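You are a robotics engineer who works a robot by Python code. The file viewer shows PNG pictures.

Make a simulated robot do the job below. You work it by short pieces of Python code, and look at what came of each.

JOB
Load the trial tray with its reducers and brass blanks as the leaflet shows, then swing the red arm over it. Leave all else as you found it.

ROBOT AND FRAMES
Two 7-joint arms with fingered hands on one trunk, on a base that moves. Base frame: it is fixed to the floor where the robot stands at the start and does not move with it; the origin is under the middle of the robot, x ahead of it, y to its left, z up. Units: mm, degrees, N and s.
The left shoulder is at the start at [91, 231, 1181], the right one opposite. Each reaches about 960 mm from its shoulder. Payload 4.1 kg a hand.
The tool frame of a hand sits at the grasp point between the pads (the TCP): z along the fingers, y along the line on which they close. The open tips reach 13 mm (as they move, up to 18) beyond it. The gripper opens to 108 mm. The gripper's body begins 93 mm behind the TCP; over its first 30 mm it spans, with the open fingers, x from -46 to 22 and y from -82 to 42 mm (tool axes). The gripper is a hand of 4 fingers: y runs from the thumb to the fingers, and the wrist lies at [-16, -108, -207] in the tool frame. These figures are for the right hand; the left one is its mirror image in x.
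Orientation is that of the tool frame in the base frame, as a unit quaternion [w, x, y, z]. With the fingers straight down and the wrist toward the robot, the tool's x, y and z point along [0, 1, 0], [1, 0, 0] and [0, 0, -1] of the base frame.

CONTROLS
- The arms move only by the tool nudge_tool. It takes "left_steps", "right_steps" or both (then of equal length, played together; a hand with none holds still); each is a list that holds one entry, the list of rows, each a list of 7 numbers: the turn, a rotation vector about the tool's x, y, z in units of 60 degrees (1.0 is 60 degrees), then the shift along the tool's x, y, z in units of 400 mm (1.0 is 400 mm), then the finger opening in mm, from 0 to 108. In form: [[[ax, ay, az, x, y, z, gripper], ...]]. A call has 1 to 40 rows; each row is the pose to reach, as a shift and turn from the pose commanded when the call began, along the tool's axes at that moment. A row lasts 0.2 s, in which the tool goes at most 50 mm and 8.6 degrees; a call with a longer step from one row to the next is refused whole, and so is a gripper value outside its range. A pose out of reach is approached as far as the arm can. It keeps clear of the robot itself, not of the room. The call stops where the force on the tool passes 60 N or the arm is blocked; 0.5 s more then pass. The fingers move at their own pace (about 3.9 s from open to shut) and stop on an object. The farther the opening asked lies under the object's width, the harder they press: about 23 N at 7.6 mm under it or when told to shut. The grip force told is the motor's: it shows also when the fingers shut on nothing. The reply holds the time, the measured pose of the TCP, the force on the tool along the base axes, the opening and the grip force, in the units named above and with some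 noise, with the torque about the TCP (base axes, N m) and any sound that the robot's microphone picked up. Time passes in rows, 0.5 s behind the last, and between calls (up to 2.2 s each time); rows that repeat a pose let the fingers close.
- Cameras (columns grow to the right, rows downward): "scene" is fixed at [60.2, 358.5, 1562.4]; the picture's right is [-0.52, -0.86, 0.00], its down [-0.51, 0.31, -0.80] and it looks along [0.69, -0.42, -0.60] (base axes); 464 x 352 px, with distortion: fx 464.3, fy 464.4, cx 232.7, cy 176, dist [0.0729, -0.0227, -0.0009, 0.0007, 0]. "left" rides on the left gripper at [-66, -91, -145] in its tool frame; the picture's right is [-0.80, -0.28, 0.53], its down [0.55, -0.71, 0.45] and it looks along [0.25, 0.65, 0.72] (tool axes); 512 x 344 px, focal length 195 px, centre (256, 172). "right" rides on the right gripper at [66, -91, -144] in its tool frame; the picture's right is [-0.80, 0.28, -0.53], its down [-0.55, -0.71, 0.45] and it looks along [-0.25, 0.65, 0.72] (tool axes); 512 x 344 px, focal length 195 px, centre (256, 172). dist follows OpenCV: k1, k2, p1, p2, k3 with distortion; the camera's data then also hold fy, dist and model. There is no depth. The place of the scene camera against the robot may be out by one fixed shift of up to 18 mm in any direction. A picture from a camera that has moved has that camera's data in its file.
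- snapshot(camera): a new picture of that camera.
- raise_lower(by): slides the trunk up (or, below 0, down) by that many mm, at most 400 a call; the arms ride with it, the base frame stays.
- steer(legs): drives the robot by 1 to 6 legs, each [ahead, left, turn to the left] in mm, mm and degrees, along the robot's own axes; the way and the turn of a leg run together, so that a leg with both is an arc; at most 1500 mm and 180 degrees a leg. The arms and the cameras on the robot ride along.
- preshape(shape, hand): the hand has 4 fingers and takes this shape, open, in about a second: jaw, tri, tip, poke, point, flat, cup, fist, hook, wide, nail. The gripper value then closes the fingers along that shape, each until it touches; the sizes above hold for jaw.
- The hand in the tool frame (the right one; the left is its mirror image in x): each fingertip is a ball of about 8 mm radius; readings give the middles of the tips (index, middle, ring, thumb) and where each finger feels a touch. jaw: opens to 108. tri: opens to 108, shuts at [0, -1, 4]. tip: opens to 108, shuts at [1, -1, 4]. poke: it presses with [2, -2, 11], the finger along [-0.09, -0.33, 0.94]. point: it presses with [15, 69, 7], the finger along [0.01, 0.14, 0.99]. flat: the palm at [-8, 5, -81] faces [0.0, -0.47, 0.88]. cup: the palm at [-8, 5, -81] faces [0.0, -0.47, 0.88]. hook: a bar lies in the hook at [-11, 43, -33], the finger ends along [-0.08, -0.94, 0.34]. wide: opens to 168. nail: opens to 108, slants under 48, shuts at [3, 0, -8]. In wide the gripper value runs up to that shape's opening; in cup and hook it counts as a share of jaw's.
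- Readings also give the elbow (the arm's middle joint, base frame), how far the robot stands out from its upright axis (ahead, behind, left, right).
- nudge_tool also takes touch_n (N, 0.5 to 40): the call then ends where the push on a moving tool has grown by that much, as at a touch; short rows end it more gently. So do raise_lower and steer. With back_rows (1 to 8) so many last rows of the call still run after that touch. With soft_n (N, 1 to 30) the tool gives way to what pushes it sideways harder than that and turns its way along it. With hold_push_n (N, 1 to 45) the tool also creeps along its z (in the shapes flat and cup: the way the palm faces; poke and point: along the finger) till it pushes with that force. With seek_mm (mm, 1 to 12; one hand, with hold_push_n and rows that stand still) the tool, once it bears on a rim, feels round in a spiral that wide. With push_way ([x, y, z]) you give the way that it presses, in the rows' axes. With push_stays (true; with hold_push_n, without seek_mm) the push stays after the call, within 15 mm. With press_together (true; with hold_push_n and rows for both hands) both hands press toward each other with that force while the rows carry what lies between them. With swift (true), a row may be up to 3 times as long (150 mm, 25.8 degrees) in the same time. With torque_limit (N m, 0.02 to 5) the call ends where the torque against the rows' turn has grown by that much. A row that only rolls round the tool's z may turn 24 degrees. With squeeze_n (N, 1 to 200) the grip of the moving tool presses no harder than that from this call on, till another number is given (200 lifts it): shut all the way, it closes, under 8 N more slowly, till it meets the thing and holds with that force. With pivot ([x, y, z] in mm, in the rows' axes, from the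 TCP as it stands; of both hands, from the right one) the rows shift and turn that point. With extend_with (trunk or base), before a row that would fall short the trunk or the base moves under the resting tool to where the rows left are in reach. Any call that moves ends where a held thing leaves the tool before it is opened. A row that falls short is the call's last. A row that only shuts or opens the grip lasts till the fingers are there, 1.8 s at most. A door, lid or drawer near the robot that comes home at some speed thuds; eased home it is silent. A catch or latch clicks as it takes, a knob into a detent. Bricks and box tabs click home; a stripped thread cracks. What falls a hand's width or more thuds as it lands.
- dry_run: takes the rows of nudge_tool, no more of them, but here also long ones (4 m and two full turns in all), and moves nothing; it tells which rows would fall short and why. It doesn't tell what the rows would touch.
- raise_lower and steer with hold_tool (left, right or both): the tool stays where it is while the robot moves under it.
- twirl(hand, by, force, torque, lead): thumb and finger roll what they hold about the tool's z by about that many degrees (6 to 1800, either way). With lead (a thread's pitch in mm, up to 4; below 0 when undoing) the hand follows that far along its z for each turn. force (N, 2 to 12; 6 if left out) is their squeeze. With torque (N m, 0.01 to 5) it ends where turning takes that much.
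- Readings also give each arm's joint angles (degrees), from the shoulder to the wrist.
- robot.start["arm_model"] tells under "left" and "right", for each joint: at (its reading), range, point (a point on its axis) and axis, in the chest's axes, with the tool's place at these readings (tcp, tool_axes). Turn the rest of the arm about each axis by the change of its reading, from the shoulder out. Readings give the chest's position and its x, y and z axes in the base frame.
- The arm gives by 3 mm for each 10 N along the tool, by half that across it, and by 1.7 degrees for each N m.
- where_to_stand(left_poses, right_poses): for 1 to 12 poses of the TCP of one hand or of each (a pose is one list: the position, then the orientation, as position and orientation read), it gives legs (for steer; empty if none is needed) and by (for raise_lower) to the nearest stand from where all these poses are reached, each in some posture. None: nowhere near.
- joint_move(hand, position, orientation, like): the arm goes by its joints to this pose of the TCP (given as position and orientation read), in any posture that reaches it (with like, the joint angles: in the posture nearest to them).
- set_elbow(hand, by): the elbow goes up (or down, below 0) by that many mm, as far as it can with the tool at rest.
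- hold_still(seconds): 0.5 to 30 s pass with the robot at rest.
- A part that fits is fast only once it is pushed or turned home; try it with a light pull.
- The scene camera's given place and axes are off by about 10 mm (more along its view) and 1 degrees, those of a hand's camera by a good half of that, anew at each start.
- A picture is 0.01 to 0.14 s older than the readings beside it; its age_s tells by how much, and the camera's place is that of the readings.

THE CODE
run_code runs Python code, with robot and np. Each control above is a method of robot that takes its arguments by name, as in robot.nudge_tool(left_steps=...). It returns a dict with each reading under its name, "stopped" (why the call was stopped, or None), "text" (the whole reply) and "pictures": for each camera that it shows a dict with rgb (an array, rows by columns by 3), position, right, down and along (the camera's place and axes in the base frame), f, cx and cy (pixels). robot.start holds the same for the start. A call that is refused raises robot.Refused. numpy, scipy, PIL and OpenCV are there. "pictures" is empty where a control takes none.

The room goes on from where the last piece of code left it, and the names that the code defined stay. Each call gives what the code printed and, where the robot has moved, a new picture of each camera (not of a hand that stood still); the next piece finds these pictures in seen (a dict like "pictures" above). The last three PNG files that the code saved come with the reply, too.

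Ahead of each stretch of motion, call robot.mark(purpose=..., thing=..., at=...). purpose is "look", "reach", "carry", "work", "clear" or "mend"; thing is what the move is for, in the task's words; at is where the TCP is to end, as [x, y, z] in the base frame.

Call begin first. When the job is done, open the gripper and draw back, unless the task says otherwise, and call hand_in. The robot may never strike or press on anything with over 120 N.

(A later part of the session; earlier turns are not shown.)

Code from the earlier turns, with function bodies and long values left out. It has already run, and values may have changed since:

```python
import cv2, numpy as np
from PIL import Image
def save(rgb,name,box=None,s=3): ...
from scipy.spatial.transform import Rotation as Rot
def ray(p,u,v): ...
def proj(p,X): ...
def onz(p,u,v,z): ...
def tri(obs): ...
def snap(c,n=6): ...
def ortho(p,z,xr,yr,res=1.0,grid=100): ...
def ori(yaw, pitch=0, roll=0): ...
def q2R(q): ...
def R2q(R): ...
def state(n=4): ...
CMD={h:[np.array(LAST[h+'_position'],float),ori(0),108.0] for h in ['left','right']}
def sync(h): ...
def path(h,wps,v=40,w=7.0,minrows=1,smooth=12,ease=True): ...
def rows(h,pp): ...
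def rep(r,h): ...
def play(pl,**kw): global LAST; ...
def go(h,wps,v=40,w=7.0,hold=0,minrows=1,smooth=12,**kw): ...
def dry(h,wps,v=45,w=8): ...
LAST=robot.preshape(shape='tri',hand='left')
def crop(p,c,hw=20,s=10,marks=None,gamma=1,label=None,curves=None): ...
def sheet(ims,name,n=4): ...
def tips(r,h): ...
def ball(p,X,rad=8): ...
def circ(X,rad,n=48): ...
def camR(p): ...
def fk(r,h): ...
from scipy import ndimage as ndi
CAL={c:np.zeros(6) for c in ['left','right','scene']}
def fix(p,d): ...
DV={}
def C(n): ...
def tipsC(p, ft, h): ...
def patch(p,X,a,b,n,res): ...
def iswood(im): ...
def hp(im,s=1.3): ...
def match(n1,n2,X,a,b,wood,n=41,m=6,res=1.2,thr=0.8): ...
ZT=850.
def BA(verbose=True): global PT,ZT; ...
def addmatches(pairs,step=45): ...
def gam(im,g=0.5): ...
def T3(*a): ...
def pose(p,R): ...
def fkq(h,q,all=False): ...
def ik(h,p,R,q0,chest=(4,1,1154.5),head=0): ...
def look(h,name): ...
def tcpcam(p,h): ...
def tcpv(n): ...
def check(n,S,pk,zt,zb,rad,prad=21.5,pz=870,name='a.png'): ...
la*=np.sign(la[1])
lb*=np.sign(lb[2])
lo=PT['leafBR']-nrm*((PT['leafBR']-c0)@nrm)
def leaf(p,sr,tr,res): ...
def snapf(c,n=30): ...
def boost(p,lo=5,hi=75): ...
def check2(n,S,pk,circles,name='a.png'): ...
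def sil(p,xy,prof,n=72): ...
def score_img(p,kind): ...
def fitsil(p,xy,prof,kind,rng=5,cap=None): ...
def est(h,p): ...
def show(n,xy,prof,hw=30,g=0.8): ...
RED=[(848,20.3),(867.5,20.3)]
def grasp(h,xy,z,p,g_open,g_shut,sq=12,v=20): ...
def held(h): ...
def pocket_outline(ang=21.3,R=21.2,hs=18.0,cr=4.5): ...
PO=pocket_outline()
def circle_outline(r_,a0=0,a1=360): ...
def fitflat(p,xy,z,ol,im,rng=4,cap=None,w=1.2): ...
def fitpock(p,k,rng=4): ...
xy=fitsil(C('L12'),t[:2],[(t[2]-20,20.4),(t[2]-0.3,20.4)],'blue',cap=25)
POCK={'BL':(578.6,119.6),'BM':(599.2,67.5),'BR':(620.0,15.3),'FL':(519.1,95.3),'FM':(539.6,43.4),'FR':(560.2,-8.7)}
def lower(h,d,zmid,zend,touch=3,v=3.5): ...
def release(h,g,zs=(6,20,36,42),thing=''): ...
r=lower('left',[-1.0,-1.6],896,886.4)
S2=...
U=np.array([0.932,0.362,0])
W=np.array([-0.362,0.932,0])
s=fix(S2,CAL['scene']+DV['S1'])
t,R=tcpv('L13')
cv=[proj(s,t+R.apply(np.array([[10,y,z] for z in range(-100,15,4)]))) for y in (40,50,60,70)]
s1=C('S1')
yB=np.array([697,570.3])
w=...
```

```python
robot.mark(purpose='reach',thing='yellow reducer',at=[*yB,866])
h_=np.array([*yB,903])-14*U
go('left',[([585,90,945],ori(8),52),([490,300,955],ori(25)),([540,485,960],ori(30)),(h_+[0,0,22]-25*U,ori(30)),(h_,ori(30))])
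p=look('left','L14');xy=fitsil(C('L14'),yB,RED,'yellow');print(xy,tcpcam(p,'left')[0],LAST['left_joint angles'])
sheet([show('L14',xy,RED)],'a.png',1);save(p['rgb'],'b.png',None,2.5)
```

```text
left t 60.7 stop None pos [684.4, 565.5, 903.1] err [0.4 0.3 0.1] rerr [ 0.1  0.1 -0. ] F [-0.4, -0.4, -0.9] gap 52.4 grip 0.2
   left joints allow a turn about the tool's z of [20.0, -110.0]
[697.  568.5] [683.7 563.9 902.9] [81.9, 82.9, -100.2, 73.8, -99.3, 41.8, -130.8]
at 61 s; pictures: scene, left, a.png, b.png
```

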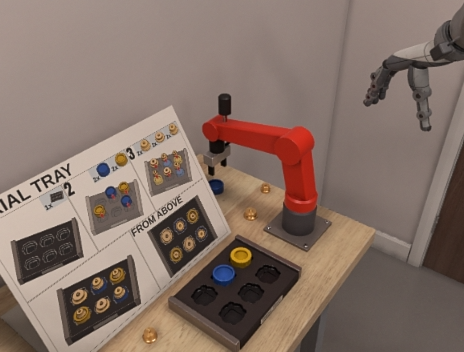

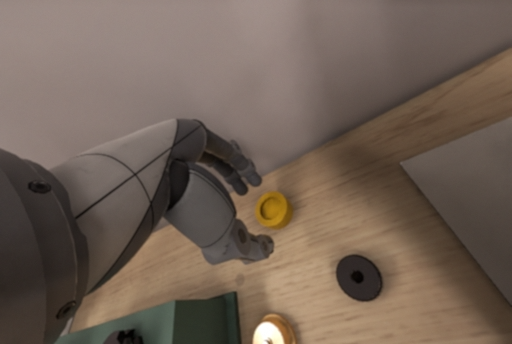

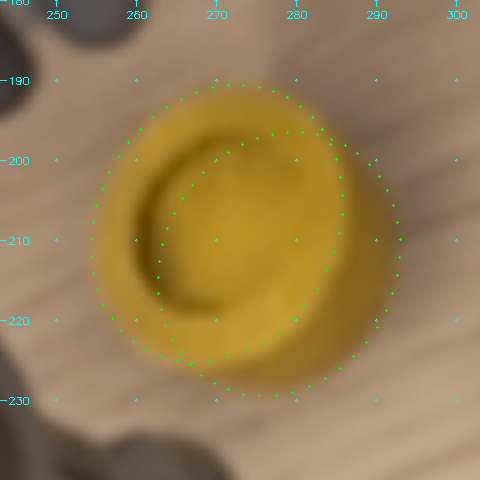

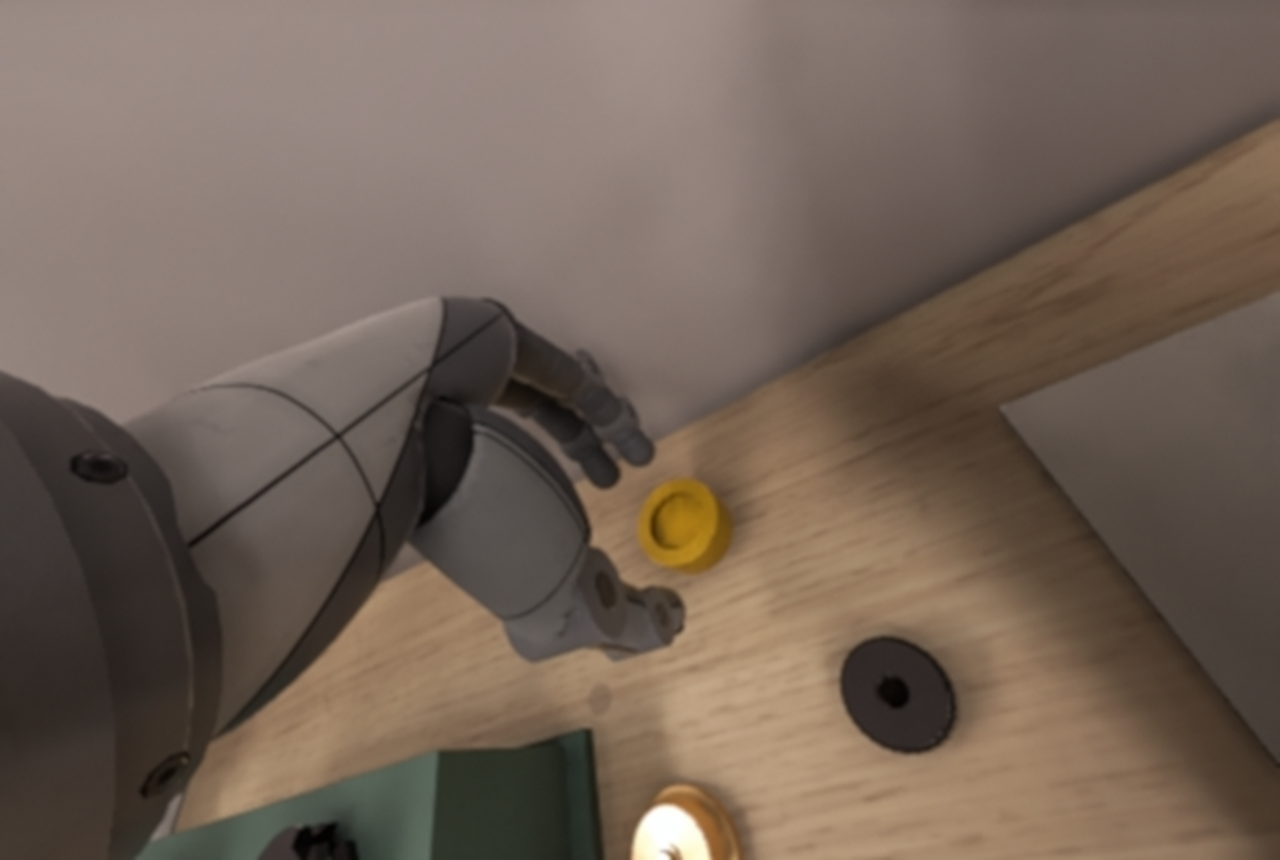

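```python
c=CMD['left'][0];tg=c[:2]+xy-tcpcam(p,'left')[0][:2]-2*U[:2]
r=go('left',[([*tg,888],None),([*tg,867],None)],v=5,smooth=0,touch_n=3)
if not r['stopped']:
    go('left',[(CMD['left'][0],None,25)],hold=1,squeeze_n=12);print(held('left'))
    if held('left') is not None:
        robot.mark(purpose='carry',thing='yellow reducer',at=[*POCK['FL'],886])
        c=CMD['left'][0]
        go('left',[(c+[0,0,55]-6*U,None),([530,480,950],ori(30)),([480,300,945],ori(22)),([515,110,922],ori(5)),([518.4,94.3,901],ori(5))],smooth=8)
        p=look('left','L15');S2=snap('scene');t=tcpcam(p,'left')[0];print(t,held('left'))
        print([(k,(fitpock(C('L15'),k)[0]-POCK[k]).round(1).tolist(),round(fitpock(C('L15'),k)[1])) for k in ('FL','FM','FR','BL')])
        pr=[(t[2]-19.3,20.4),(t[2]+0.5,20.4)]
        print(fitsil(C('L15'),t[:2],pr,'yellow',cap=40)-POCK['FL'],fitsil(fix(S2,CAL['scene']+DV['S1']),t[:2],pr,'yellow',cap=40)-POCK['FL'])
        check('L15',S2,POCK['FL'],0.5,-19.3,20.3,21)
```

```text
left t 63.0 stop None pos [695.2, 569.0, 867.5] err [-0.2 -0.1  0.5] rerr [ 0.1 -0.1 -0. ] F [-1.7, -0.8, -0.5] gap 52.3 grip 0.1
   left_touch [None, [7.7, 66.6, -38.1], None, None]
   left joints allow a turn about the tool's z of [20.0, -100.0]
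left t 64.5 stop None pos [694.9, 569.7, 866.1] err [-0.5  0.6 -0.9] rerr [ 0.2  0.  -0. ] F [0.4, -0.4, 0.1] gap 34.7 grip 11.9
   left_mean force [-0.32, 0.2, 0.44]
   left_touch [[-8.0, 19.4, 3.8], [8.2, 18.2, 3.4], None, [1.0, -20.0, 3.5]]
   left joints allow a turn about the tool's z of [20.0, -100.0]
(array([-1.3,  0.2]), np.float64(20.335649167708016))
left t 69.6 stop None pos [519.8, 94.9, 901.6] err [1.4 0.6 0.6] rerr [ 0.1 -0.1 -0.1] F [0.4, 0.0, -0.6] gap 33.0 grip 12.1
   left_touch [[-7.9, 18.2, 3.9], [7.2, 18.4, 3.0], None, [0.8, -20.2, 3.3]]
   left joints allow a turn about the tool's z of [50.0, -280.0]
[518.3  94.7 900.6] (array([-0.1, -0.2]), np.float64(20.00104550290571))
[('FL', [0.4, -1.8], 5), ('FM', [0.0, -1.2], 12), ('FR', [-0.4, -0.6], 15), ('BL', [-3.2, 3.6], 3)]
[ 1.2 -2.6] [ 1.  -2.2]
at 70 s; pictures: scene, left, a.png
```

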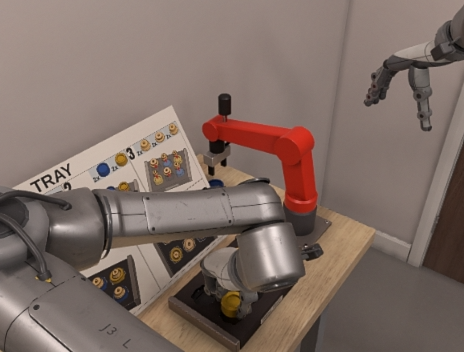

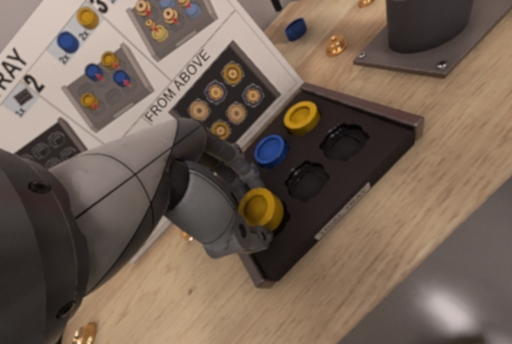

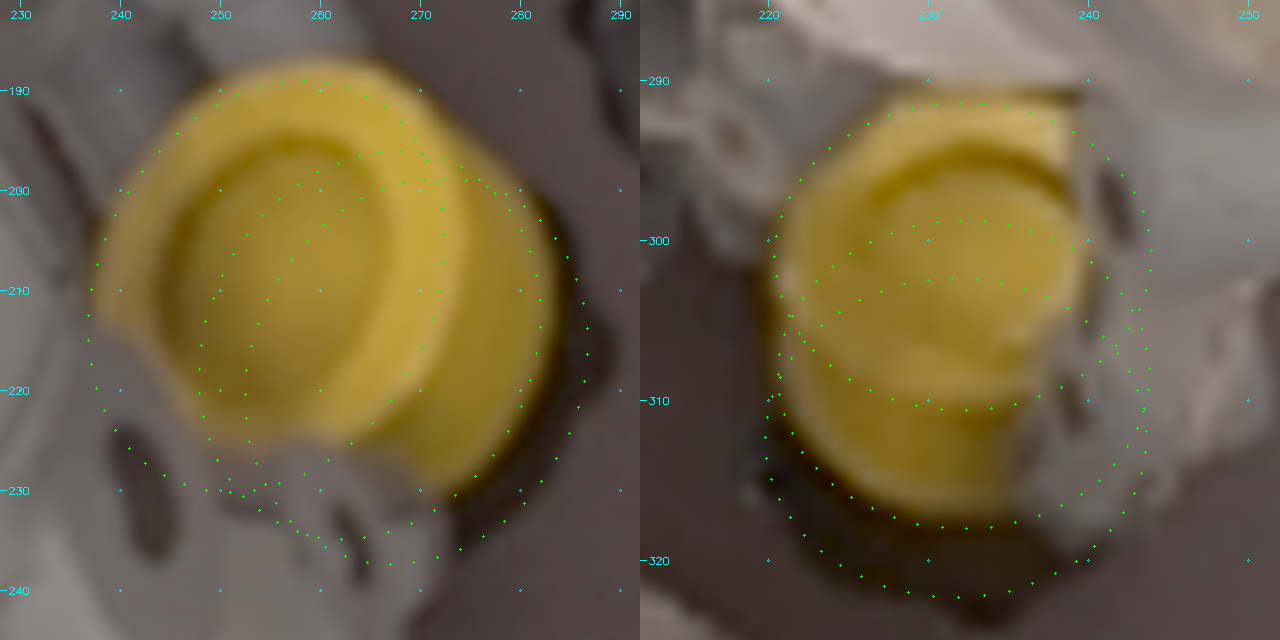

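```python
r=lower('left',[-1.2,1.1],896,885.8)
if r['left_position'][2]<887.5 and r['left_contact_force'][2]<2.5:
    release('left',54,thing='yellow reducer')
    p=look('left','L16');S2=snap('scene');check2('L16',S2,POCK['FL'],[(870,21),(882,20.3)])
    sheet([crop(C('L15'),(343,210),40,10,gamma=0.7)],'b.png',1)
```

```text
left t 71.4 stop stopped in row 6 (left hand): the force on the tool changed by as much as was asked; the commanded pose now lies on the row's line, as far along as the tool got pos [516.5, 96.5, 887.5] err [-0.7  1.1  1.7] rerr [ 0.1 -0.1 -0.1] F [0.2, -0.5, 0.8] gap 32.0 grip 11.7
   left_touch [[-7.8, 18.9, 4.3], [8.4, 18.7, 2.1], None, [1.3, -20.0, 2.5]]
   left joints allow a turn about the tool's z of [60.0, -280.0]
   stopped in row 6 (left hand) the force on the tool changed by as much as was asked; the commanded pose now lies on the row's line, as far along as the tool got
at 71 s; pictures: scene, left
```

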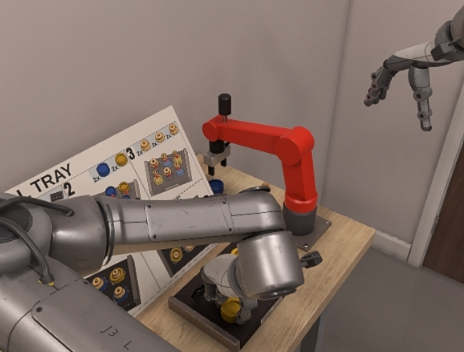

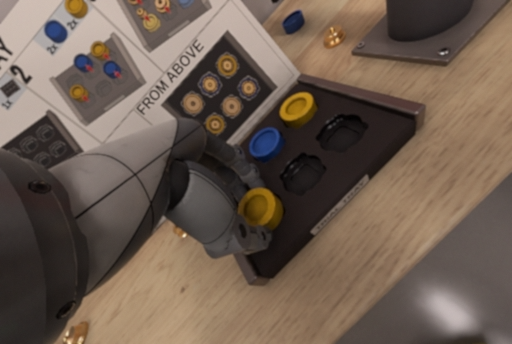

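```python
p=look('left','L16');S2=snap('scene');t=tcpcam(p,'left')[0];print(t,held('left'))
print([(k,(fitpock(C('L16'),k)[0]-POCK[k]).round(1).tolist(),round(fitpock(C('L16'),k)[1])) for k in ('FM','FR')])
for zb in (870,868):
    pr=[(zb,20.4),(zb+19.8,20.4)]
    print(fitsil(C('L16'),t[:2],pr,'yellow',cap=40)-POCK['FL'],fitsil(fix(S2,CAL['scene']+DV['S1']),t[:2],pr,'yellow',cap=40)-POCK['FL'])
check('L16',S2,POCK['FL'],1.5,-18.3,20.3,21)
```

```text
[517.3  95.6 884.9] (array([0.1, 0.2]), np.float64(20.264143486616405))
[('FM', [-1.6, -1.2], 14), ('FR', [-2.0, 0.0], 15)]
[-2.2 -3.5] [-2.8 -0.1]
[-0.8 -2.7] [-1.4 -0.9]
at 71 s; pictures: a.png
```

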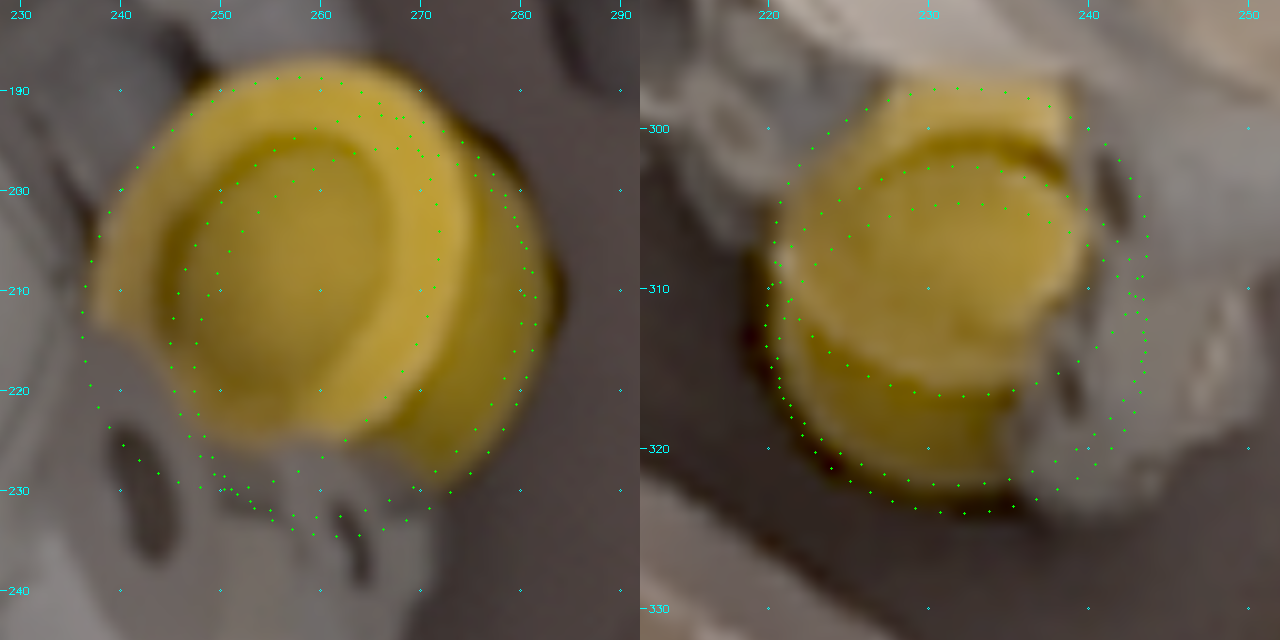

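```python
CMD['left'][0][2]=886.3
release('left',54,thing='yellow reducer')
p=look('left','L17');S2=snap('scene');check2('L17',S2,POCK['FL'],[(870,21),(882,20.3)]);print(tcpcam(p,'left')[0])
sheet([crop(C('L15'),(343,210),40,8,gamma=0.7)],'b.png',1)
```

```text
left t 73.8 stop None pos [517.1, 97.2, 930.5] err [-0.1  1.8  2.2] rerr [ 0.1 -0.1 -0.1] F [0.3, -0.4, -0.4] gap 53.0 grip 0.0
   left joints allow a turn about the tool's z of [60.0, -290.0]
[517.1  95.2 929.6]
at 74 s; pictures: scene, left, a.png, b.png
```

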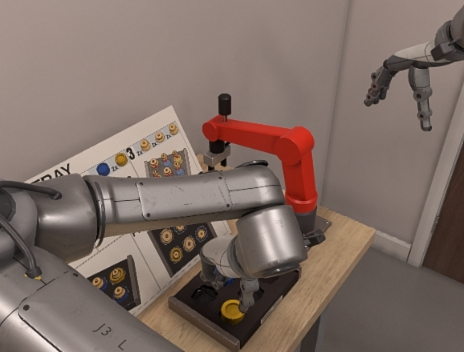

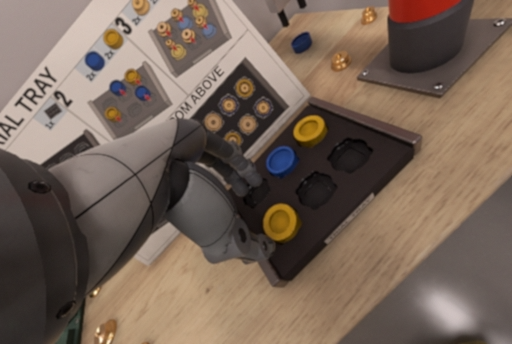

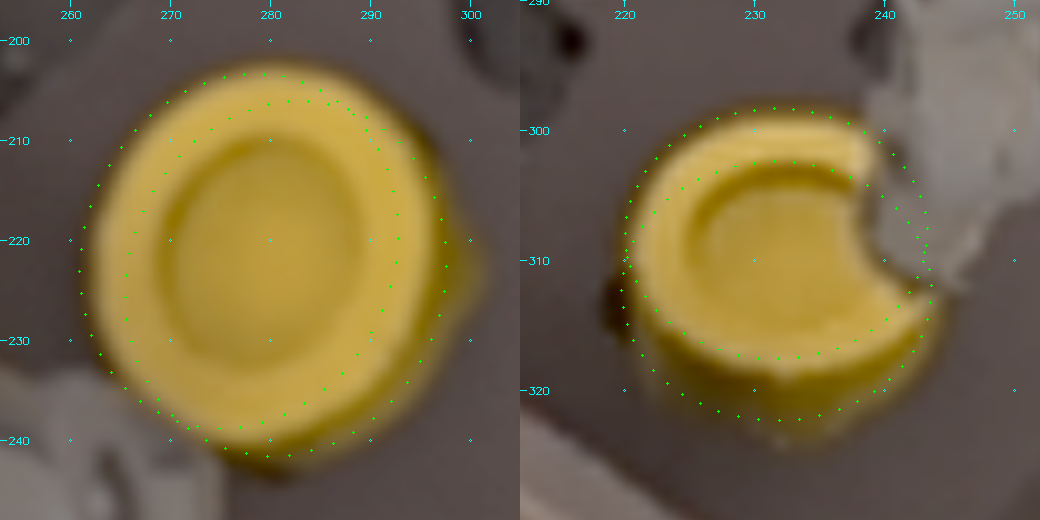

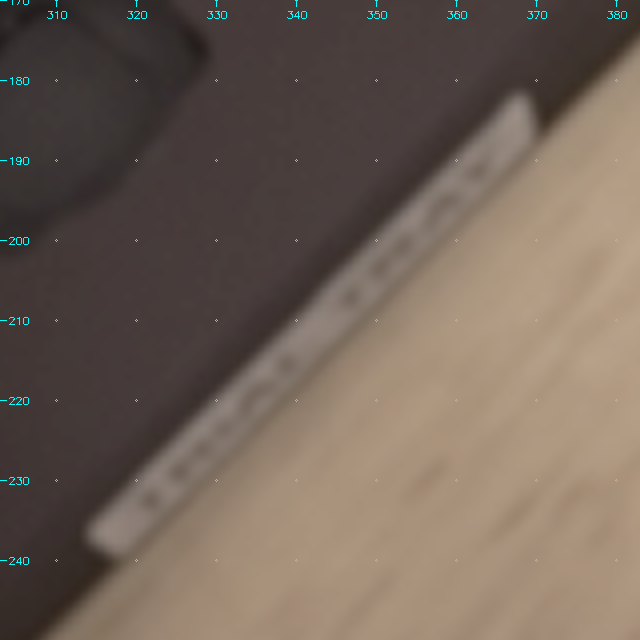

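```python
CMD['left'][0][2]=929.8
addmatches([('L12','L6'),('L12','S1'),('L15','S1'),('L15','L12'),('L17','L15'),('L13','L12')],35);BA()
for nm,x0,pr,kd in [('bB',[872,-66],RED,'blue'),('M2',[737,-84],[(848,15.5),(858,15.5),(867,12)],'brass'),('S2',[798,-167],[(848,12),(858,12),(867,8.5)],'brass')]:
    print(nm,[fitsil(C(n),x0,pr,kd,8).round(1).tolist() for n in ('S1','L0','L6','L9','L12')])
AX=np.array([652.3,-154.3,0])
def uvz(u,v,z,a=0):
    R=Rot.from_euler('z',a,degrees=True);return AX+R.apply(u*U+v*W)+[0,0,z]
def redcaps(a=0):
    f=lambda *x:uvz(*x,a=a)
    return [(f(0,0,860),f(0,0,915),40),(f(0,0,930),f(0,0,1040),34),(f(2,-16,1052),f(2,16,1052),38),(f(0,0,1052),f(230,0,1017),26),(f(232,-10,1017),f(232,10,1017),24),(f(200,0,1040),f(200,0,1097),14),(f(230,0,1000),f(230,0,960),20),(f(230,-24,945),f(230,24,945),19),(f(230,22,935),f(230,22,905),7),(f(230,-22,935),f(230,-22,905),7),(f(230,-40,1000),f(230,-40,965),8)]
def handcaps(h,p,R,shape='tri',g=54):
    m=np.array([1 if h=='right' else -1,1,1]);f=lambda *x:np.array(p)+R.apply(m*np.array(x,float));y=g/2+8
    c=[(f(9,y,5),f(12,y+14,-35),9),(f(12,y+14,-35),f(13,32,-78),11),(f(-4,-y,5),f(-4,-y-12,-30),9),(f(-4,-y-12,-30),f(0,-45,-70),13),(f(0,-45,-70),f(0,-50,-110),20),
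       (f(-30,-8,-58),f(-31,15,-28),10),(f(-31,15,-28),f(-34,28,-75),12),(f(5,22,-88),f(-32,22,-88),20),(f(0,-10,-108),f(-28,-10,-108),24),(f(-12,-40,-125),f(-16,-55,-138),36),(f(-16,-72,-160),f(-16,-85,-177),50),(f(-16,-108,-207),f(-16,-108,-207),48),(f(20,-85,-160),f(66,-93,-150),20)]
    if shape=='tri': c+=[(f(-10,y,5),f(-9,y+22,-38),10),(f(-9,y+22,-38),f(-10,34,-78),11)]
    else: c+=[(f(-10,-8,-55),f(-10,18,-23),10),(f(-10,18,-23),f(-10,34,-78),11)]
    return c
def armcaps(pts): return [(pts[1],pts[3],62),(pts[3],pts[4],62),(pts[4],pts[5],48)]
def spheres(caps,st=10):
    o=[]
    for a,b,r_ in caps:
        n=int(np.linalg.norm(b-a)/st)+2;o.append(np.c_[np.linspace(a,b,n),np.full(n,r_)])
    return np.vstack(o)
def draw(p,caps,s=3):
    im=cv2.resize(p['rgb'],None,fx=s,fy=s,interpolation=cv2.INTER_CUBIC)
    for cs,col in caps:
        m=np.zeros(im.shape[:2],np.uint8)
        for x in spheres(cs,6):
            if (x[:3]-p['position'])@p['along']>x[3]+60: cv2.fillConvexPoly(m,np.clip((ball(p,x[:3],x[3])+0.5)*s,-5e3,5e3).astype(np.int32),1)
        cv2.drawContours(im,cv2.findContours(m,cv2.RETR_LIST,cv2.CHAIN_APPROX_NONE)[0],-1,col,1)
    return im
Cc=Rot.from_matrix(np.array(LAST['chest axes']).T)
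pts=Cc.apply(fkq('left',LAST['left_joint angles'],True)[2])+LAST['chest position']
Image.fromarray(draw(fix(S2,CAL['scene']),[(handcaps('left',*CMD['left'][:2]),(0,255,0)),(armcaps(pts),(0,255,255)),(handcaps('right',*CMD['right'][:2],g=108),(0,255,0))],2)).save('a.png')
Image.fromarray(draw(C('S1'),[(redcaps(),(0,255,0))],4)[300:1050,700:1400]).save('b.png')
Image.fromarray(draw(C('R0'),[(redcaps(),(0,255,0))],3)[:800,:800]).save('c.png')
```

```text
L12 L6 0 4; L12 S1 0 6; L15 S1 0 17; L15 L12 0 4; L17 L15 8 14; L13 L12 0 6; n 237 rms 0.23 ZT 847.6 +- 1.6
left [1.12, 0.67, -7.88, -0.0, -0.04, 0.03] [0.86, 0.69, 1.08, 0.13, 0.13, 0.11]
right [5.54, 4.57, 0.8, -0.15, 0.05, 0.19] [1.68, 1.67, 2.39, 0.31, 0.31, 0.21]
scene [-7.23, 4.27, 12.87, 0.35, -0.22, 0.01] [2.94, 2.77, 1.83, 0.21, 0.22, 0.18]
bB [[865.4, -64.6], [864.2, -63.8], [864.8, -64.6], [866.2, -64.6], [866.6, -64.0]]
M2 [[737.8, -84.0], [737.8, -84.4], [738.2, -85.6], [738.2, -85.8], [739.4, -84.8]]
S2 [[799.4, -167.4], [800.4, -168.2], [799.0, -167.6], [799.4, -167.6], [799.0, -166.6]]
at 74 s; pictures: a.png, b.png, c.png
```

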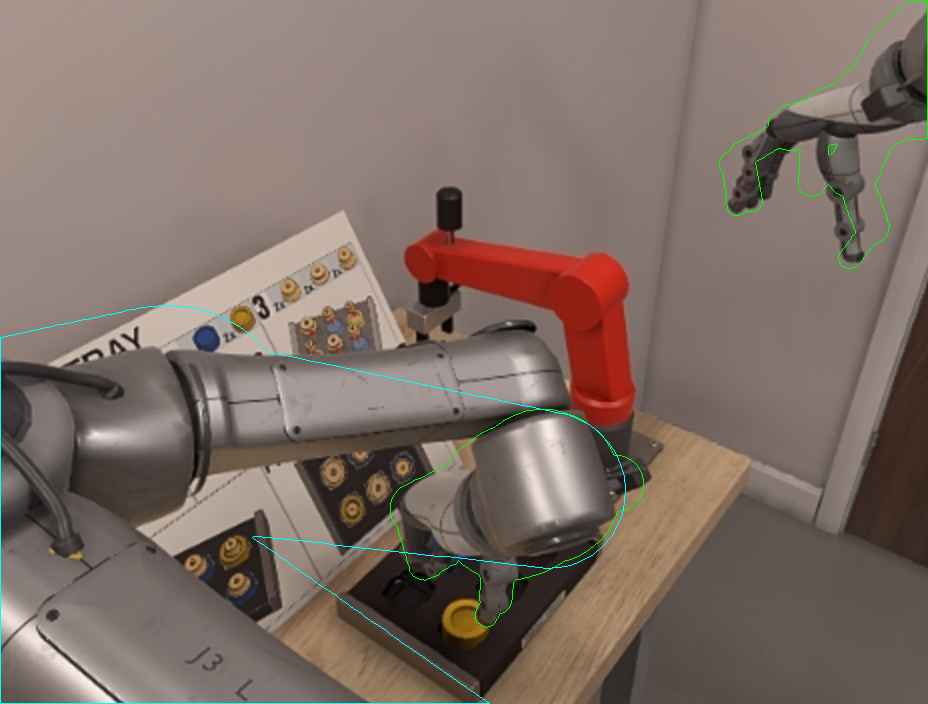

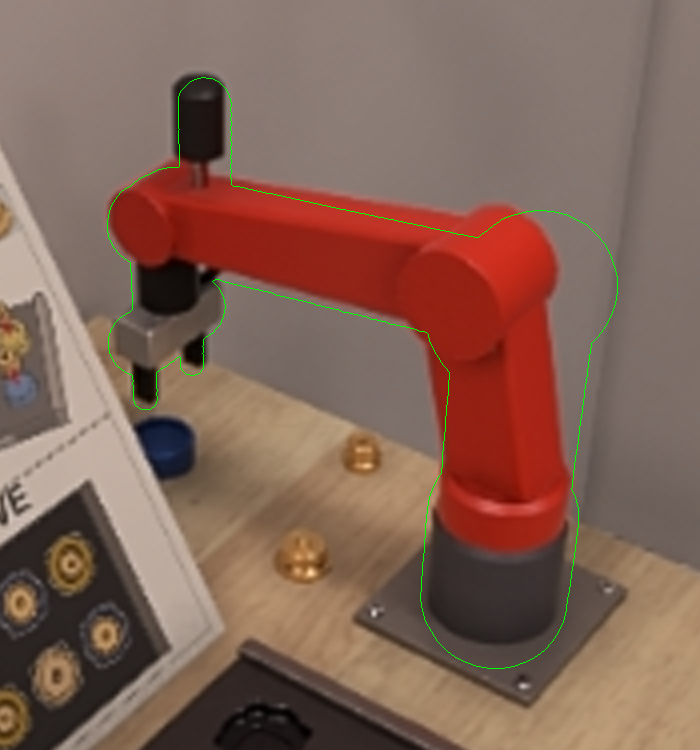

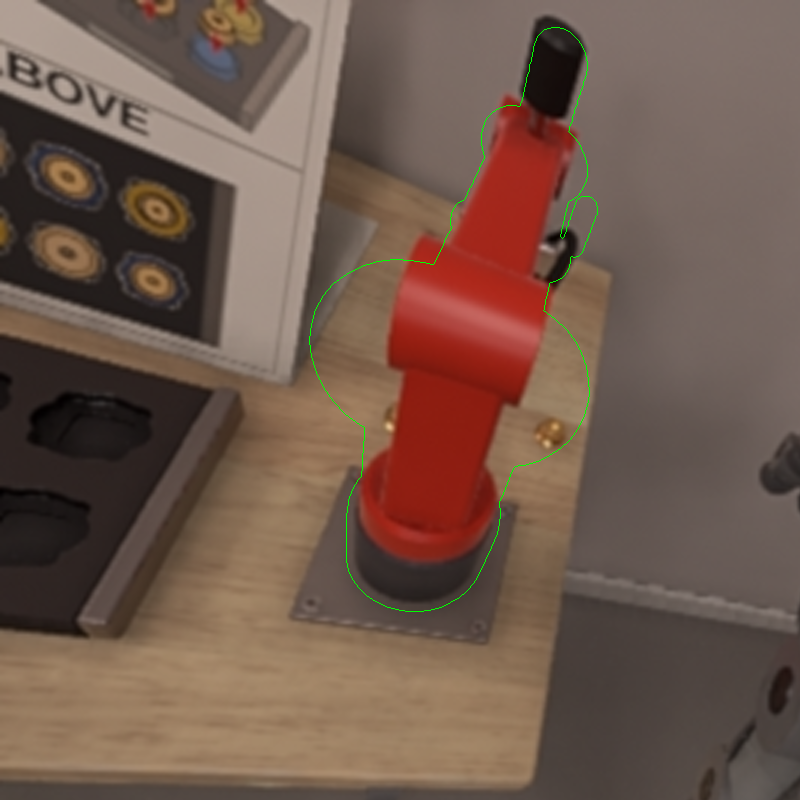

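```python
def redcaps(a=0):
    f=lambda *x:uvz(*x,a=a)
    return [(f(0,0,880),f(0,0,915),39),(f(0,0,930),f(25,0,1050),31),(f(25,-8,1052),f(25,8,1052),37),(f(25,0,1052),f(230,0,1017),25),(f(232,-10,1017),f(232,10,1017),24),(f(200,2,1040),f(200,2,1099),14),(f(230,0,1000),f(230,0,960),20),(f(230,-22,945),f(230,24,945),19),(f(230,22,935),f(230,22,905),7),(f(230,-22,935),f(230,-22,905),7),(f(230,-34,985),f(230,-34,965),8)]
def axis6(h,q):
    m=robot.start['arm_model'][h];d=np.radians(np.array(q)-m['at']);R=np.eye(3)
    for i in range(5): a=np.array(m['axis'][i]);R=R@cv2.Rodrigues(a/np.linalg.norm(a)*d[i])[0]
    return R@np.array(m['axis'][5])*(1 if h=='left' else -1)
def armcaps(h,q,pts,head=0):
    a=Rot.from_euler('z',head,degrees=True).apply(axis6(h,q));d=pts[5]-pts[4];d/=np.linalg.norm(d)
    return [(pts[1],pts[3],58),(pts[3],pts[4]+60*d,55),(pts[4]+100*d+25*a,pts[5]+75*a,38),(pts[5]+75*a,pts[5],42)]
Image.fromarray(draw(fix(S2,CAL['scene']),[(handcaps('left',*CMD['left'][:2]),(0,255,0)),(armcaps('left',LAST['left_joint angles'],pts),(0,255,255)),(redcaps(),(0,255,0))],2)).save('a.png')
def dleaf(S):
    d=S[:,:3]-lo;s=np.clip(d@la,0,423);t=np.clip(d@lb,0,300);return np.linalg.norm(d-s[:,None]*la-t[:,None]*lb,axis=1)-S[:,3]-2
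def clear(caps,a=0):
    S=spheres(caps);Q=spheres(redcaps(a));d=np.linalg.norm(S[:,None,:3]-Q[None,:,:3],axis=2)-S[:,None,3]-Q[None,:,3]
    return np.array([d.min(),dleaf(S).min(),(921-S[:,:3]@U-S[:,3]).min()])
TG={'bB':[865.4,-64.4,867],'M2':[738.2,-85,868],'S2':[799.4,-167.5,868]}
for a in (0,-45,-90,-135,-180):
    for k,X in TG.items():
        for h in ('left','right'):
            print(a,k,h,[(y,int(clear(handcaps(h,X,ori(y)),a).min())) for y in range(-60,140,15)])
```

```text
0 bB left [(-60, -47), (-45, -38), (-30, -28), (-15, -29), (0, -33), (15, -44), (30, -63), (45, -66), (60, -48), (75, -39), (90, -40), (105, -40), (120, -39), (135, -38)]
0 bB right [(-60, -32), (-45, -28), (-30, -28), (-15, -38), (0, -56), (15, -71), (30, -54), (45, -37), (60, -37), (75, -39), (90, -40), (105, -40), (120, -39), (135, -38)]
0 M2 left [(-60, 20), (-45, 26), (-30, 15), (-15, -6), (0, -27), (15, -43), (30, -57), (45, -76), (60, -78), (75, -61), (90, -42), (105, -35), (120, -33), (135, -35)]
0 M2 right [(-60, 17), (-45, 8), (-30, -8), (-15, -25), (0, -45), (15, -66), (30, -79), (45, -73), (60, -52), (75, -38), (90, -33), (105, -34), (120, -39), (135, -48)]
0 S2 left [(-60, -64), (-45, -63), (-30, -67), (-15, -72), (0, -58), (15, -47), (30, -28), (45, -6), (60, 14), (75, 33), (90, 40), (105, 42), (120, 42), (135, 43)]
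0 S2 right [(-60, -65), (-45, -71), (-30, -65), (-15, -58), (0, -44), (15, -22), (30, -32), (45, -8), (60, 16), (75, 35), (90, 31), (105, 30), (120, 33), (135, 32)]
-45 bB left [(-60, -47), (-45, -38), (-30, -21), (-15, -5), (0, 12), (15, 15), (30, 10), (45, 8), (60, 1), (75, 0), (90, 0), (105, 11), (120, 25), (135, 19)]
-45 bB right [(-60, -32), (-45, -12), (-30, -17), (-15, -17), (0, 6), (15, 17), (30, 6), (45, 0), (60, 1), (75, 0), (90, 13), (105, 10), (120, 15), (135, 19)]
-45 M2 left [(-60, 20), (-45, 29), (-30, 27), (-15, 1), (0, -25), (15, -45), (30, -39), (45, -60), (60, -76), (75, -62), (90, -60), (105, -52), (120, -39), (135, -21)]
-45 M2 right [(-60, 17), (-45, 23), (-30, 10), (-15, -6), (0, -25), (15, -47), (30, -68), (45, -73), (60, -62), (75, -57), (90, -47), (105, -32), (120, -25), (135, -25)]
-45 S2 left [(-60, -3), (-45, -28), (-30, -27), (-15, -39), (0, -58), (15, -68), (30, -65), (45, -56), (60, -50), (75, -47), (90, -49), (105, -56), (120, -65), (135, -66)]
-45 S2 right [(-60, -1), (-45, -23), (-30, -43), (-15, -58), (0, -70), (15, -60), (30, -52), (45, -48), (60, -48), (75, -52), (90, -62), (105, -68), (120, -55), (135, -40)]
-90 bB left [(-60, -47), (-45, -38), (-30, -21), (-15, -5), (0, 12), (15, 31), (30, 35), (45, 34), (60, 47), (75, 54), (90, 53), (105, 56), (120, 38), (135, 19)]
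-90 bB right [(-60, -32), (-45, -12), (-30, -17), (-15, -17), (0, 6), (15, 30), (30, 35), (45, 50), (60, 60), (75, 63), (90, 74), (105, 71), (120, 57), (135, 31)]
-90 M2 left [(-60, 20), (-45, 29), (-30, 30), (-15, 2), (0, -26), (15, -43), (30, -27), (45, -47), (60, -61), (75, -52), (90, -32), (105, -10), (120, 9), (135, 25)]
-90 M2 right [(-60, 17), (-45, 30), (-30, 27), (-15, 9), (0, -11), (15, -33), (30, -52), (45, -61), (60, -45), (75, -37), (90, -36), (105, -8), (120, 14), (135, 23)]
-90 S2 left [(-60, 11), (-45, -14), (-30, -23), (-15, -21), (0, -45), (15, -52), (30, -35), (45, -29), (60, -18), (75, -5), (90, 12), (105, 32), (120, 52), (135, 52)]
-90 S2 right [(-60, 16), (-45, -5), (-30, -25), (-15, -47), (0, -51), (15, -34), (30, -28), (45, -19), (60, -13), (75, -13), (90, -4), (105, 12), (120, 36), (135, 54)]
-135 bB left [(-60, -47), (-45, -38), (-30, -21), (-15, -5), (0, 12), (15, 31), (30, 50), (45, 54), (60, 58), (75, 54), (90, 53), (105, 56), (120, 38), (135, 19)]
-135 bB right [(-60, -32), (-45, -12), (-30, -17), (-15, -17), (0, 6), (15, 30), (30, 55), (45, 70), (60, 76), (75, 78), (90, 74), (105, 71), (120, 57), (135, 31)]
-135 M2 left [(-60, 20), (-45, 29), (-30, 26), (-15, -3), (0, -31), (15, -30), (30, -31), (45, -48), (60, -52), (75, -34), (90, -13), (105, 8), (120, 17), (135, 25)]
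-135 M2 right [(-60, 17), (-45, 31), (-30, 29), (-15, 10), (0, -11), (15, -33), (30, -49), (45, -51), (60, -30), (75, -36), (90, -22), (105, 3), (120, 16), (135, 23)]
-135 S2 left [(-60, 19), (-45, -3), (-30, -9), (-15, -6), (0, -29), (15, -37), (30, -24), (45, 0), (60, 20), (75, 42), (90, 61), (105, 58), (120, 56), (135, 52)]
-135 S2 right [(-60, 35), (-45, 13), (-30, -9), (-15, -31), (0, -37), (15, -22), (30, -8), (45, -6), (60, 10), (75, 35), (90, 63), (105, 76), (120, 64), (135, 54)]
-180 bB left [(-60, -47), (-45, -38), (-30, -21), (-15, -5), (0, 12), (15, 31), (30, 50), (45, 55), (60, 58), (75, 54), (90, 53), (105, 56), (120, 38), (135, 19)]
-180 bB right [(-60, -32), (-45, -12), (-30, -17), (-15, -17), (0, 6), (15, 30), (30, 55), (45, 70), (60, 76), (75, 78), (90, 74), (105, 71), (120, 57), (135, 31)]
-180 M2 left [(-60, 20), (-45, 29), (-30, 12), (-15, -14), (0, -36), (15, -22), (30, -45), (45, -50), (60, -40), (75, -17), (90, 3), (105, 13), (120, 17), (135, 25)]
-180 M2 right [(-60, 17), (-45, 31), (-30, 16), (-15, -5), (0, -25), (15, -47), (30, -50), (45, -37), (60, -24), (75, -35), (90, -10), (105, 8), (120, 16), (135, 23)]
-180 S2 left [(-60, 20), (-45, 1), (-30, 1), (-15, -2), (0, -18), (15, -20), (30, -6), (45, 18), (60, 40), (75, 62), (90, 63), (105, 58), (120, 56), (135, 52)]
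-180 S2 right [(-60, 41), (-45, 18), (-30, -4), (-15, -19), (0, -19), (15, -3), (30, 0), (45, 6), (60, 27), (75, 54), (90, 82), (105, 76), (120, 64), (135, 54)]
at 74 s; pictures: a.png
```

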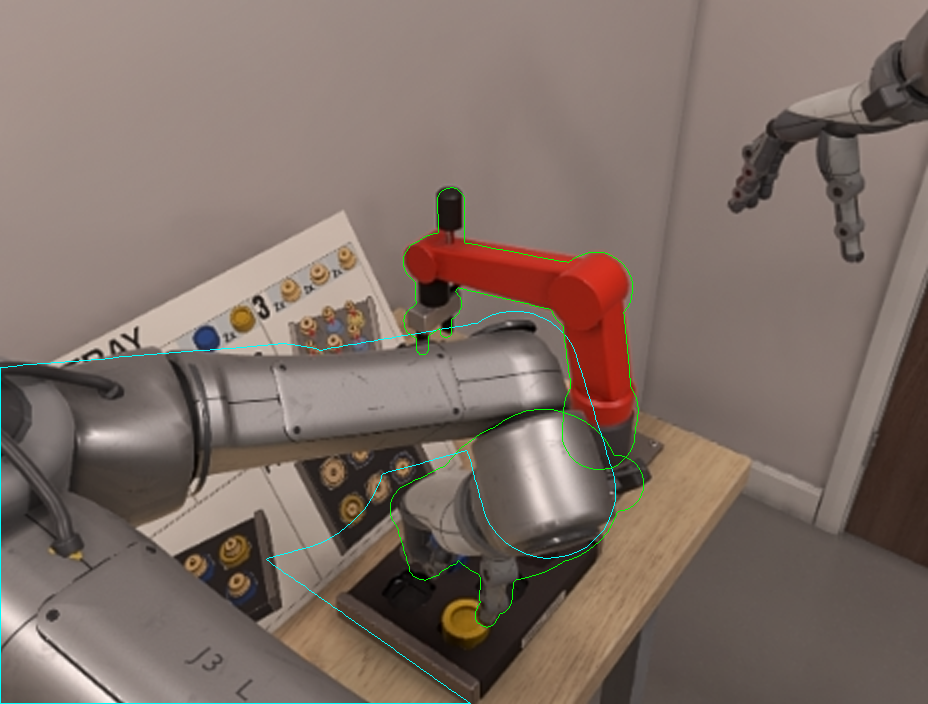

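```python
import time
qL=np.array(LAST['left_joint angles']);qR=np.array(LAST['right_joint angles'])
def full(h,X,R,a,base=(0,0,0,0),q0=None,shape='tri',g=54):
    H=Rot.from_euler('z',base[3],degrees=True);ch=np.array([base[0]+4,base[1]+1,1154.5+base[2]])
    q,e,mg,pts=ik(h,X,R,(qL if h=='left' else qR) if q0 is None else q0,ch,base[3])
    return q,e,mg,[clear(handcaps(h,X,R,shape,g)+armcaps(h,q,pts,base[3]),aa).min() for aa in np.atleast_1d(a)]
t0=time.time()
for base in [(0,0,0,0),(130,-120,0,0),(130,-120,80,0),(170,-220,60,0),(130,-120,60,-15),(190,-300,120,0)]:
    print(base)
    for k,h,ys in [('bB','left',(5,15,25)),('M2','left',(-45,-35)),('S2','left',(-75,-60,50,65)),('bB','right',(25,45)),('S2','right',(60,75))]:
        for y in ys:
            q,e,mg,c=full(h,TG[k],ori(y),[0,-90,-135,-180],base)
            if e<1: print('  ',k,h,y,'margin',round(mg),np.round(c))
print(time.time()-t0)
```

```text
(0, 0, 0, 0)
   M2 left -35 margin 13 [22. 34. 34. 21.]
   S2 right 75 margin 3 [ 36. -13.  36.  25.]
(130, -120, 0, 0)
   bB left 5 margin 45 [-37.  19.  19.  19.]
   bB left 15 margin 46 [-45.  32.  32.  32.]
   bB left 25 margin 47 [-57.  38.  44.  44.]
   M2 left -45 margin 26 [26. 30. 30. 30.]
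   M2 left -35 margin 45 [22. 34. 34. 21.]
   S2 left 50 margin 31 [  1. -26.   6.  26.]
   S2 left 65 margin 26 [ 19. -15.  28.  38.]
   bB right 25 margin 31 [-61.   2.  21.  47.]
(130, -120, 80, 0)
   bB left 5 margin 43 [-37.  19.  19.  19.]
   bB left 15 margin 42 [-45.  32.  32.  32.]
   bB left 25 margin 46 [-57.  38.  44.  44.]
   M2 left -45 margin 35 [26. 30. 30. 30.]
   M2 left -35 margin 40 [22. 34. 34. 21.]
   S2 left -75 margin 6 [-69.  40.  41.  41.]
   S2 left 50 margin 31 [  1. -26.   6.  26.]
   S2 left 65 margin 26 [ 21. -15.  28.  40.]
   bB right 25 margin 33 [-61.  22.  47.  47.]
   S2 right 75 margin 6 [ 36. -13.  36.  54.]
(170, -220, 60, 0)
   bB left 5 margin 39 [-37.  19.  19.  19.]
   bB left 15 margin 39 [-45.  32.  32.  32.]
   bB left 25 margin 41 [-57.  38.  44.  44.]
   M2 left -45 margin 31 [26. 30. 30. 30.]
   M2 left -35 margin 36 [22. 34. 34. 21.]
   S2 left -75 margin 7 [-69.  40.  41.  41.]
   S2 left -60 margin 8 [-65.  12.  20.  21.]
   S2 left 50 margin 33 [  1. -26.   6.  26.]
   S2 left 65 margin 30 [ 21. -15.  28.  48.]
   bB right 25 margin 36 [-61.   4.  47.  47.]
   bB right 45 margin 6 [-38. -26.  55.  71.]
(130, -120, 60, -15)
   bB left 5 margin 39 [-37.  19.  19.  19.]
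   bB left 15 margin 40 [-45.  32.  32.  32.]
   bB left 25 margin 43 [-57.  38.  44.  44.]
   M2 left -45 margin 37 [26. 30. 30. 30.]
   M2 left -35 margin 34 [22. 34. 34. 21.]
   S2 left -75 margin 5 [-69.  40.  41.  41.]
   S2 left 50 margin 30 [  1. -26.   6.  26.]
   S2 left 65 margin 28 [ 21. -15.  28.  48.]
   bB right 25 margin 8 [-61.   6.  -8.  27.]
(190, -300, 120, 0)
   bB left 5 margin 31 [-37.  19.  19.  19.]
   bB left 15 margin 31 [-45.  32.  32.  32.]
   bB left 25 margin 33 [-57.  38.  44.  44.]
   M2 left -45 margin 27 [26. 30. 30. 30.]
   M2 left -35 margin 34 [22. 34. 34. 21.]
   S2 left -75 margin 7 [-69.  40.  41.  41.]
   S2 left -60 margin 10 [-65.  12.  20.  21.]
   S2 left 50 margin 34 [  1. -26.   6.  26.]
   S2 left 65 margin 32 [ 21. -15.  28.  48.]
   bB right 25 margin 20 [-61.  10.  47.  47.]
   bB right 45 margin 2 [-38. -20.  56.  71.]
   S2 right 60 margin 0 [ 16. -13.  10.  28.]
5.849898815155029
at 74 s; pictures: none, as the robot has not moved
```

```python
CMD['right'][0]=np.array([572.2,-290.3,1132.6]);print(LAST['right_position'])
KN=np.array([838.5,-79,1096.])
def knob(a): return AX+Rot.from_euler('z',a,degrees=True).apply(KN-AX)
for y0,k in [(30,0.6),(40,0.7),(40,1.0),(20,0.7),(50,1)]:
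    w=[(KN+[-40,-25,48],ori(y0)),(KN+[0,0,40],ori(y0)),(KN,ori(y0))]+[(knob(a),ori(y0+k*a)) for a in range(-10,-151,-10)]
    pp=path('right',w,45,8.3,smooth=0);print(y0,k,len(pp),robot.dry_run(right_steps=[rows('right',pp)])['text'].split('\n')[0])
```

```text
[572.9, -291.5, 1133.1]
30 0.6 22 right hand would fall short: row 7, 8, 9, 10, 11 (row 7: joint 7 at its end (1 is at the shoulder); short by 29.0 mm and 3.0 degrees; another posture of the arm reaches the last pose; with extend_with the robot looks for a place from which the rows are in reach)
40 0.7 23 right hand would fall short: row 6, 7, 8, 9, 10, 11, 12 (row 6: joint 7 at its end (1 is at the shoulder); short by 30.0 mm and 4.0 degrees; another posture of the arm reaches the last pose; with extend_with the robot looks for a place from which the rows are in reach)
40 1.0 28 right hand would fall short: row 6, 7, 8, 9, 10, 11, 12 (row 6: joint 7 at its end (1 is at the shoulder); short by 38.0 mm and 5.0 degrees; another posture of the arm reaches the last pose; with extend_with the robot looks for a place from which the rows are in reach)
20 0.7 23 right hand would fall short: row 8, 9 (row 8: joint 7 at its end (1 is at the shoulder); short by 6.0 mm and 0.0 degrees; another posture of the arm reaches the last pose; with extend_with the robot looks for a place from which the rows are in reach)
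50 1 28 right hand would fall short: row 5, 6, 7, 8, 9, 10, 11, 12, 13 (row 5: joint 7 at its end (1 is at the shoulder); short by 26.0 mm and 5.0 degrees; another posture of the arm reaches the last pose; with extend_with the robot looks for a place from which the rows are in reach)
at 74 s; pictures: scene
```

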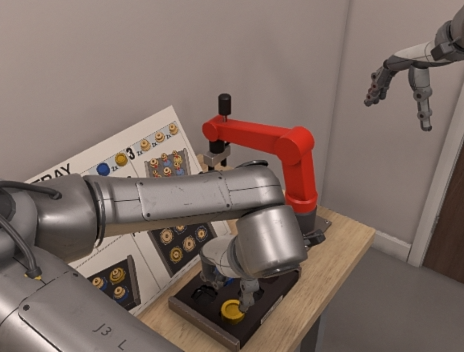

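```python
ok={}
for y0,k in [(10,1.0),(10,0.8),(5,0.8)]:
    w=[(KN+[-40,-25,48],ori(y0)),(KN+[0,0,40],ori(y0)),(KN,ori(y0))]+[(knob(a),ori(y0+k*a)) for a in range(-10,-161,-10)]
    pp=path('right',w,45,8.3,smooth=0);ok[y0,k]=robot.dry_run(right_steps=[rows('right',pp)])['text'].split('\n')[0];print(y0,k,ok[y0,k])
if 'every' in ok[10,0.8]:
    robot.mark(purpose='reach',thing="red arm's knob",at=KN.tolist())
    LAST=robot.preshape(shape='tri',hand='right')
    go('right',[(KN+[-50,-40,50],ori(10),55),(KN+[0,0,42],ori(10),55)])
    p=look('right','R1');S2=snap('scene');print(tcpcam(p,'right')[0],LAST['right_joint angles'])
    t=tipsC(p,LAST['right_fingertips'],'right')
    sheet([show('R1',KN[:2],[(1069,12.5),(1107,12.5)],30),crop(C('R1'),(265,180),30,8,curves=[ball(C('R1'),x,7) for x in t]),show('S1',KN[:2],[(1069,12.5),(1107,12.5)],20)],'a.png',3);save(p['rgb'],'b.png',None,2.5)
```

```text
10 1.0 every row is in reach
10 0.8 every row is in reach
5 0.8 every row is in reach
right t 77.8 stop None pos [838.4, -78.2, 1138.3] err [-0.1  0.8  0.3] rerr [-0.1  0.1 -0.2] F [0.5, 0.0, -0.1] gap 54.9 grip 0.1
   right joints allow a turn about the tool's z of [50.0, 0.0]
[ 837.5  -78.6 1140.4] [92.1, 30.1, -41.6, 41.9, -121.6, 79.5, -164.3]
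at 78 s; pictures: scene, right, a.png, b.png
```

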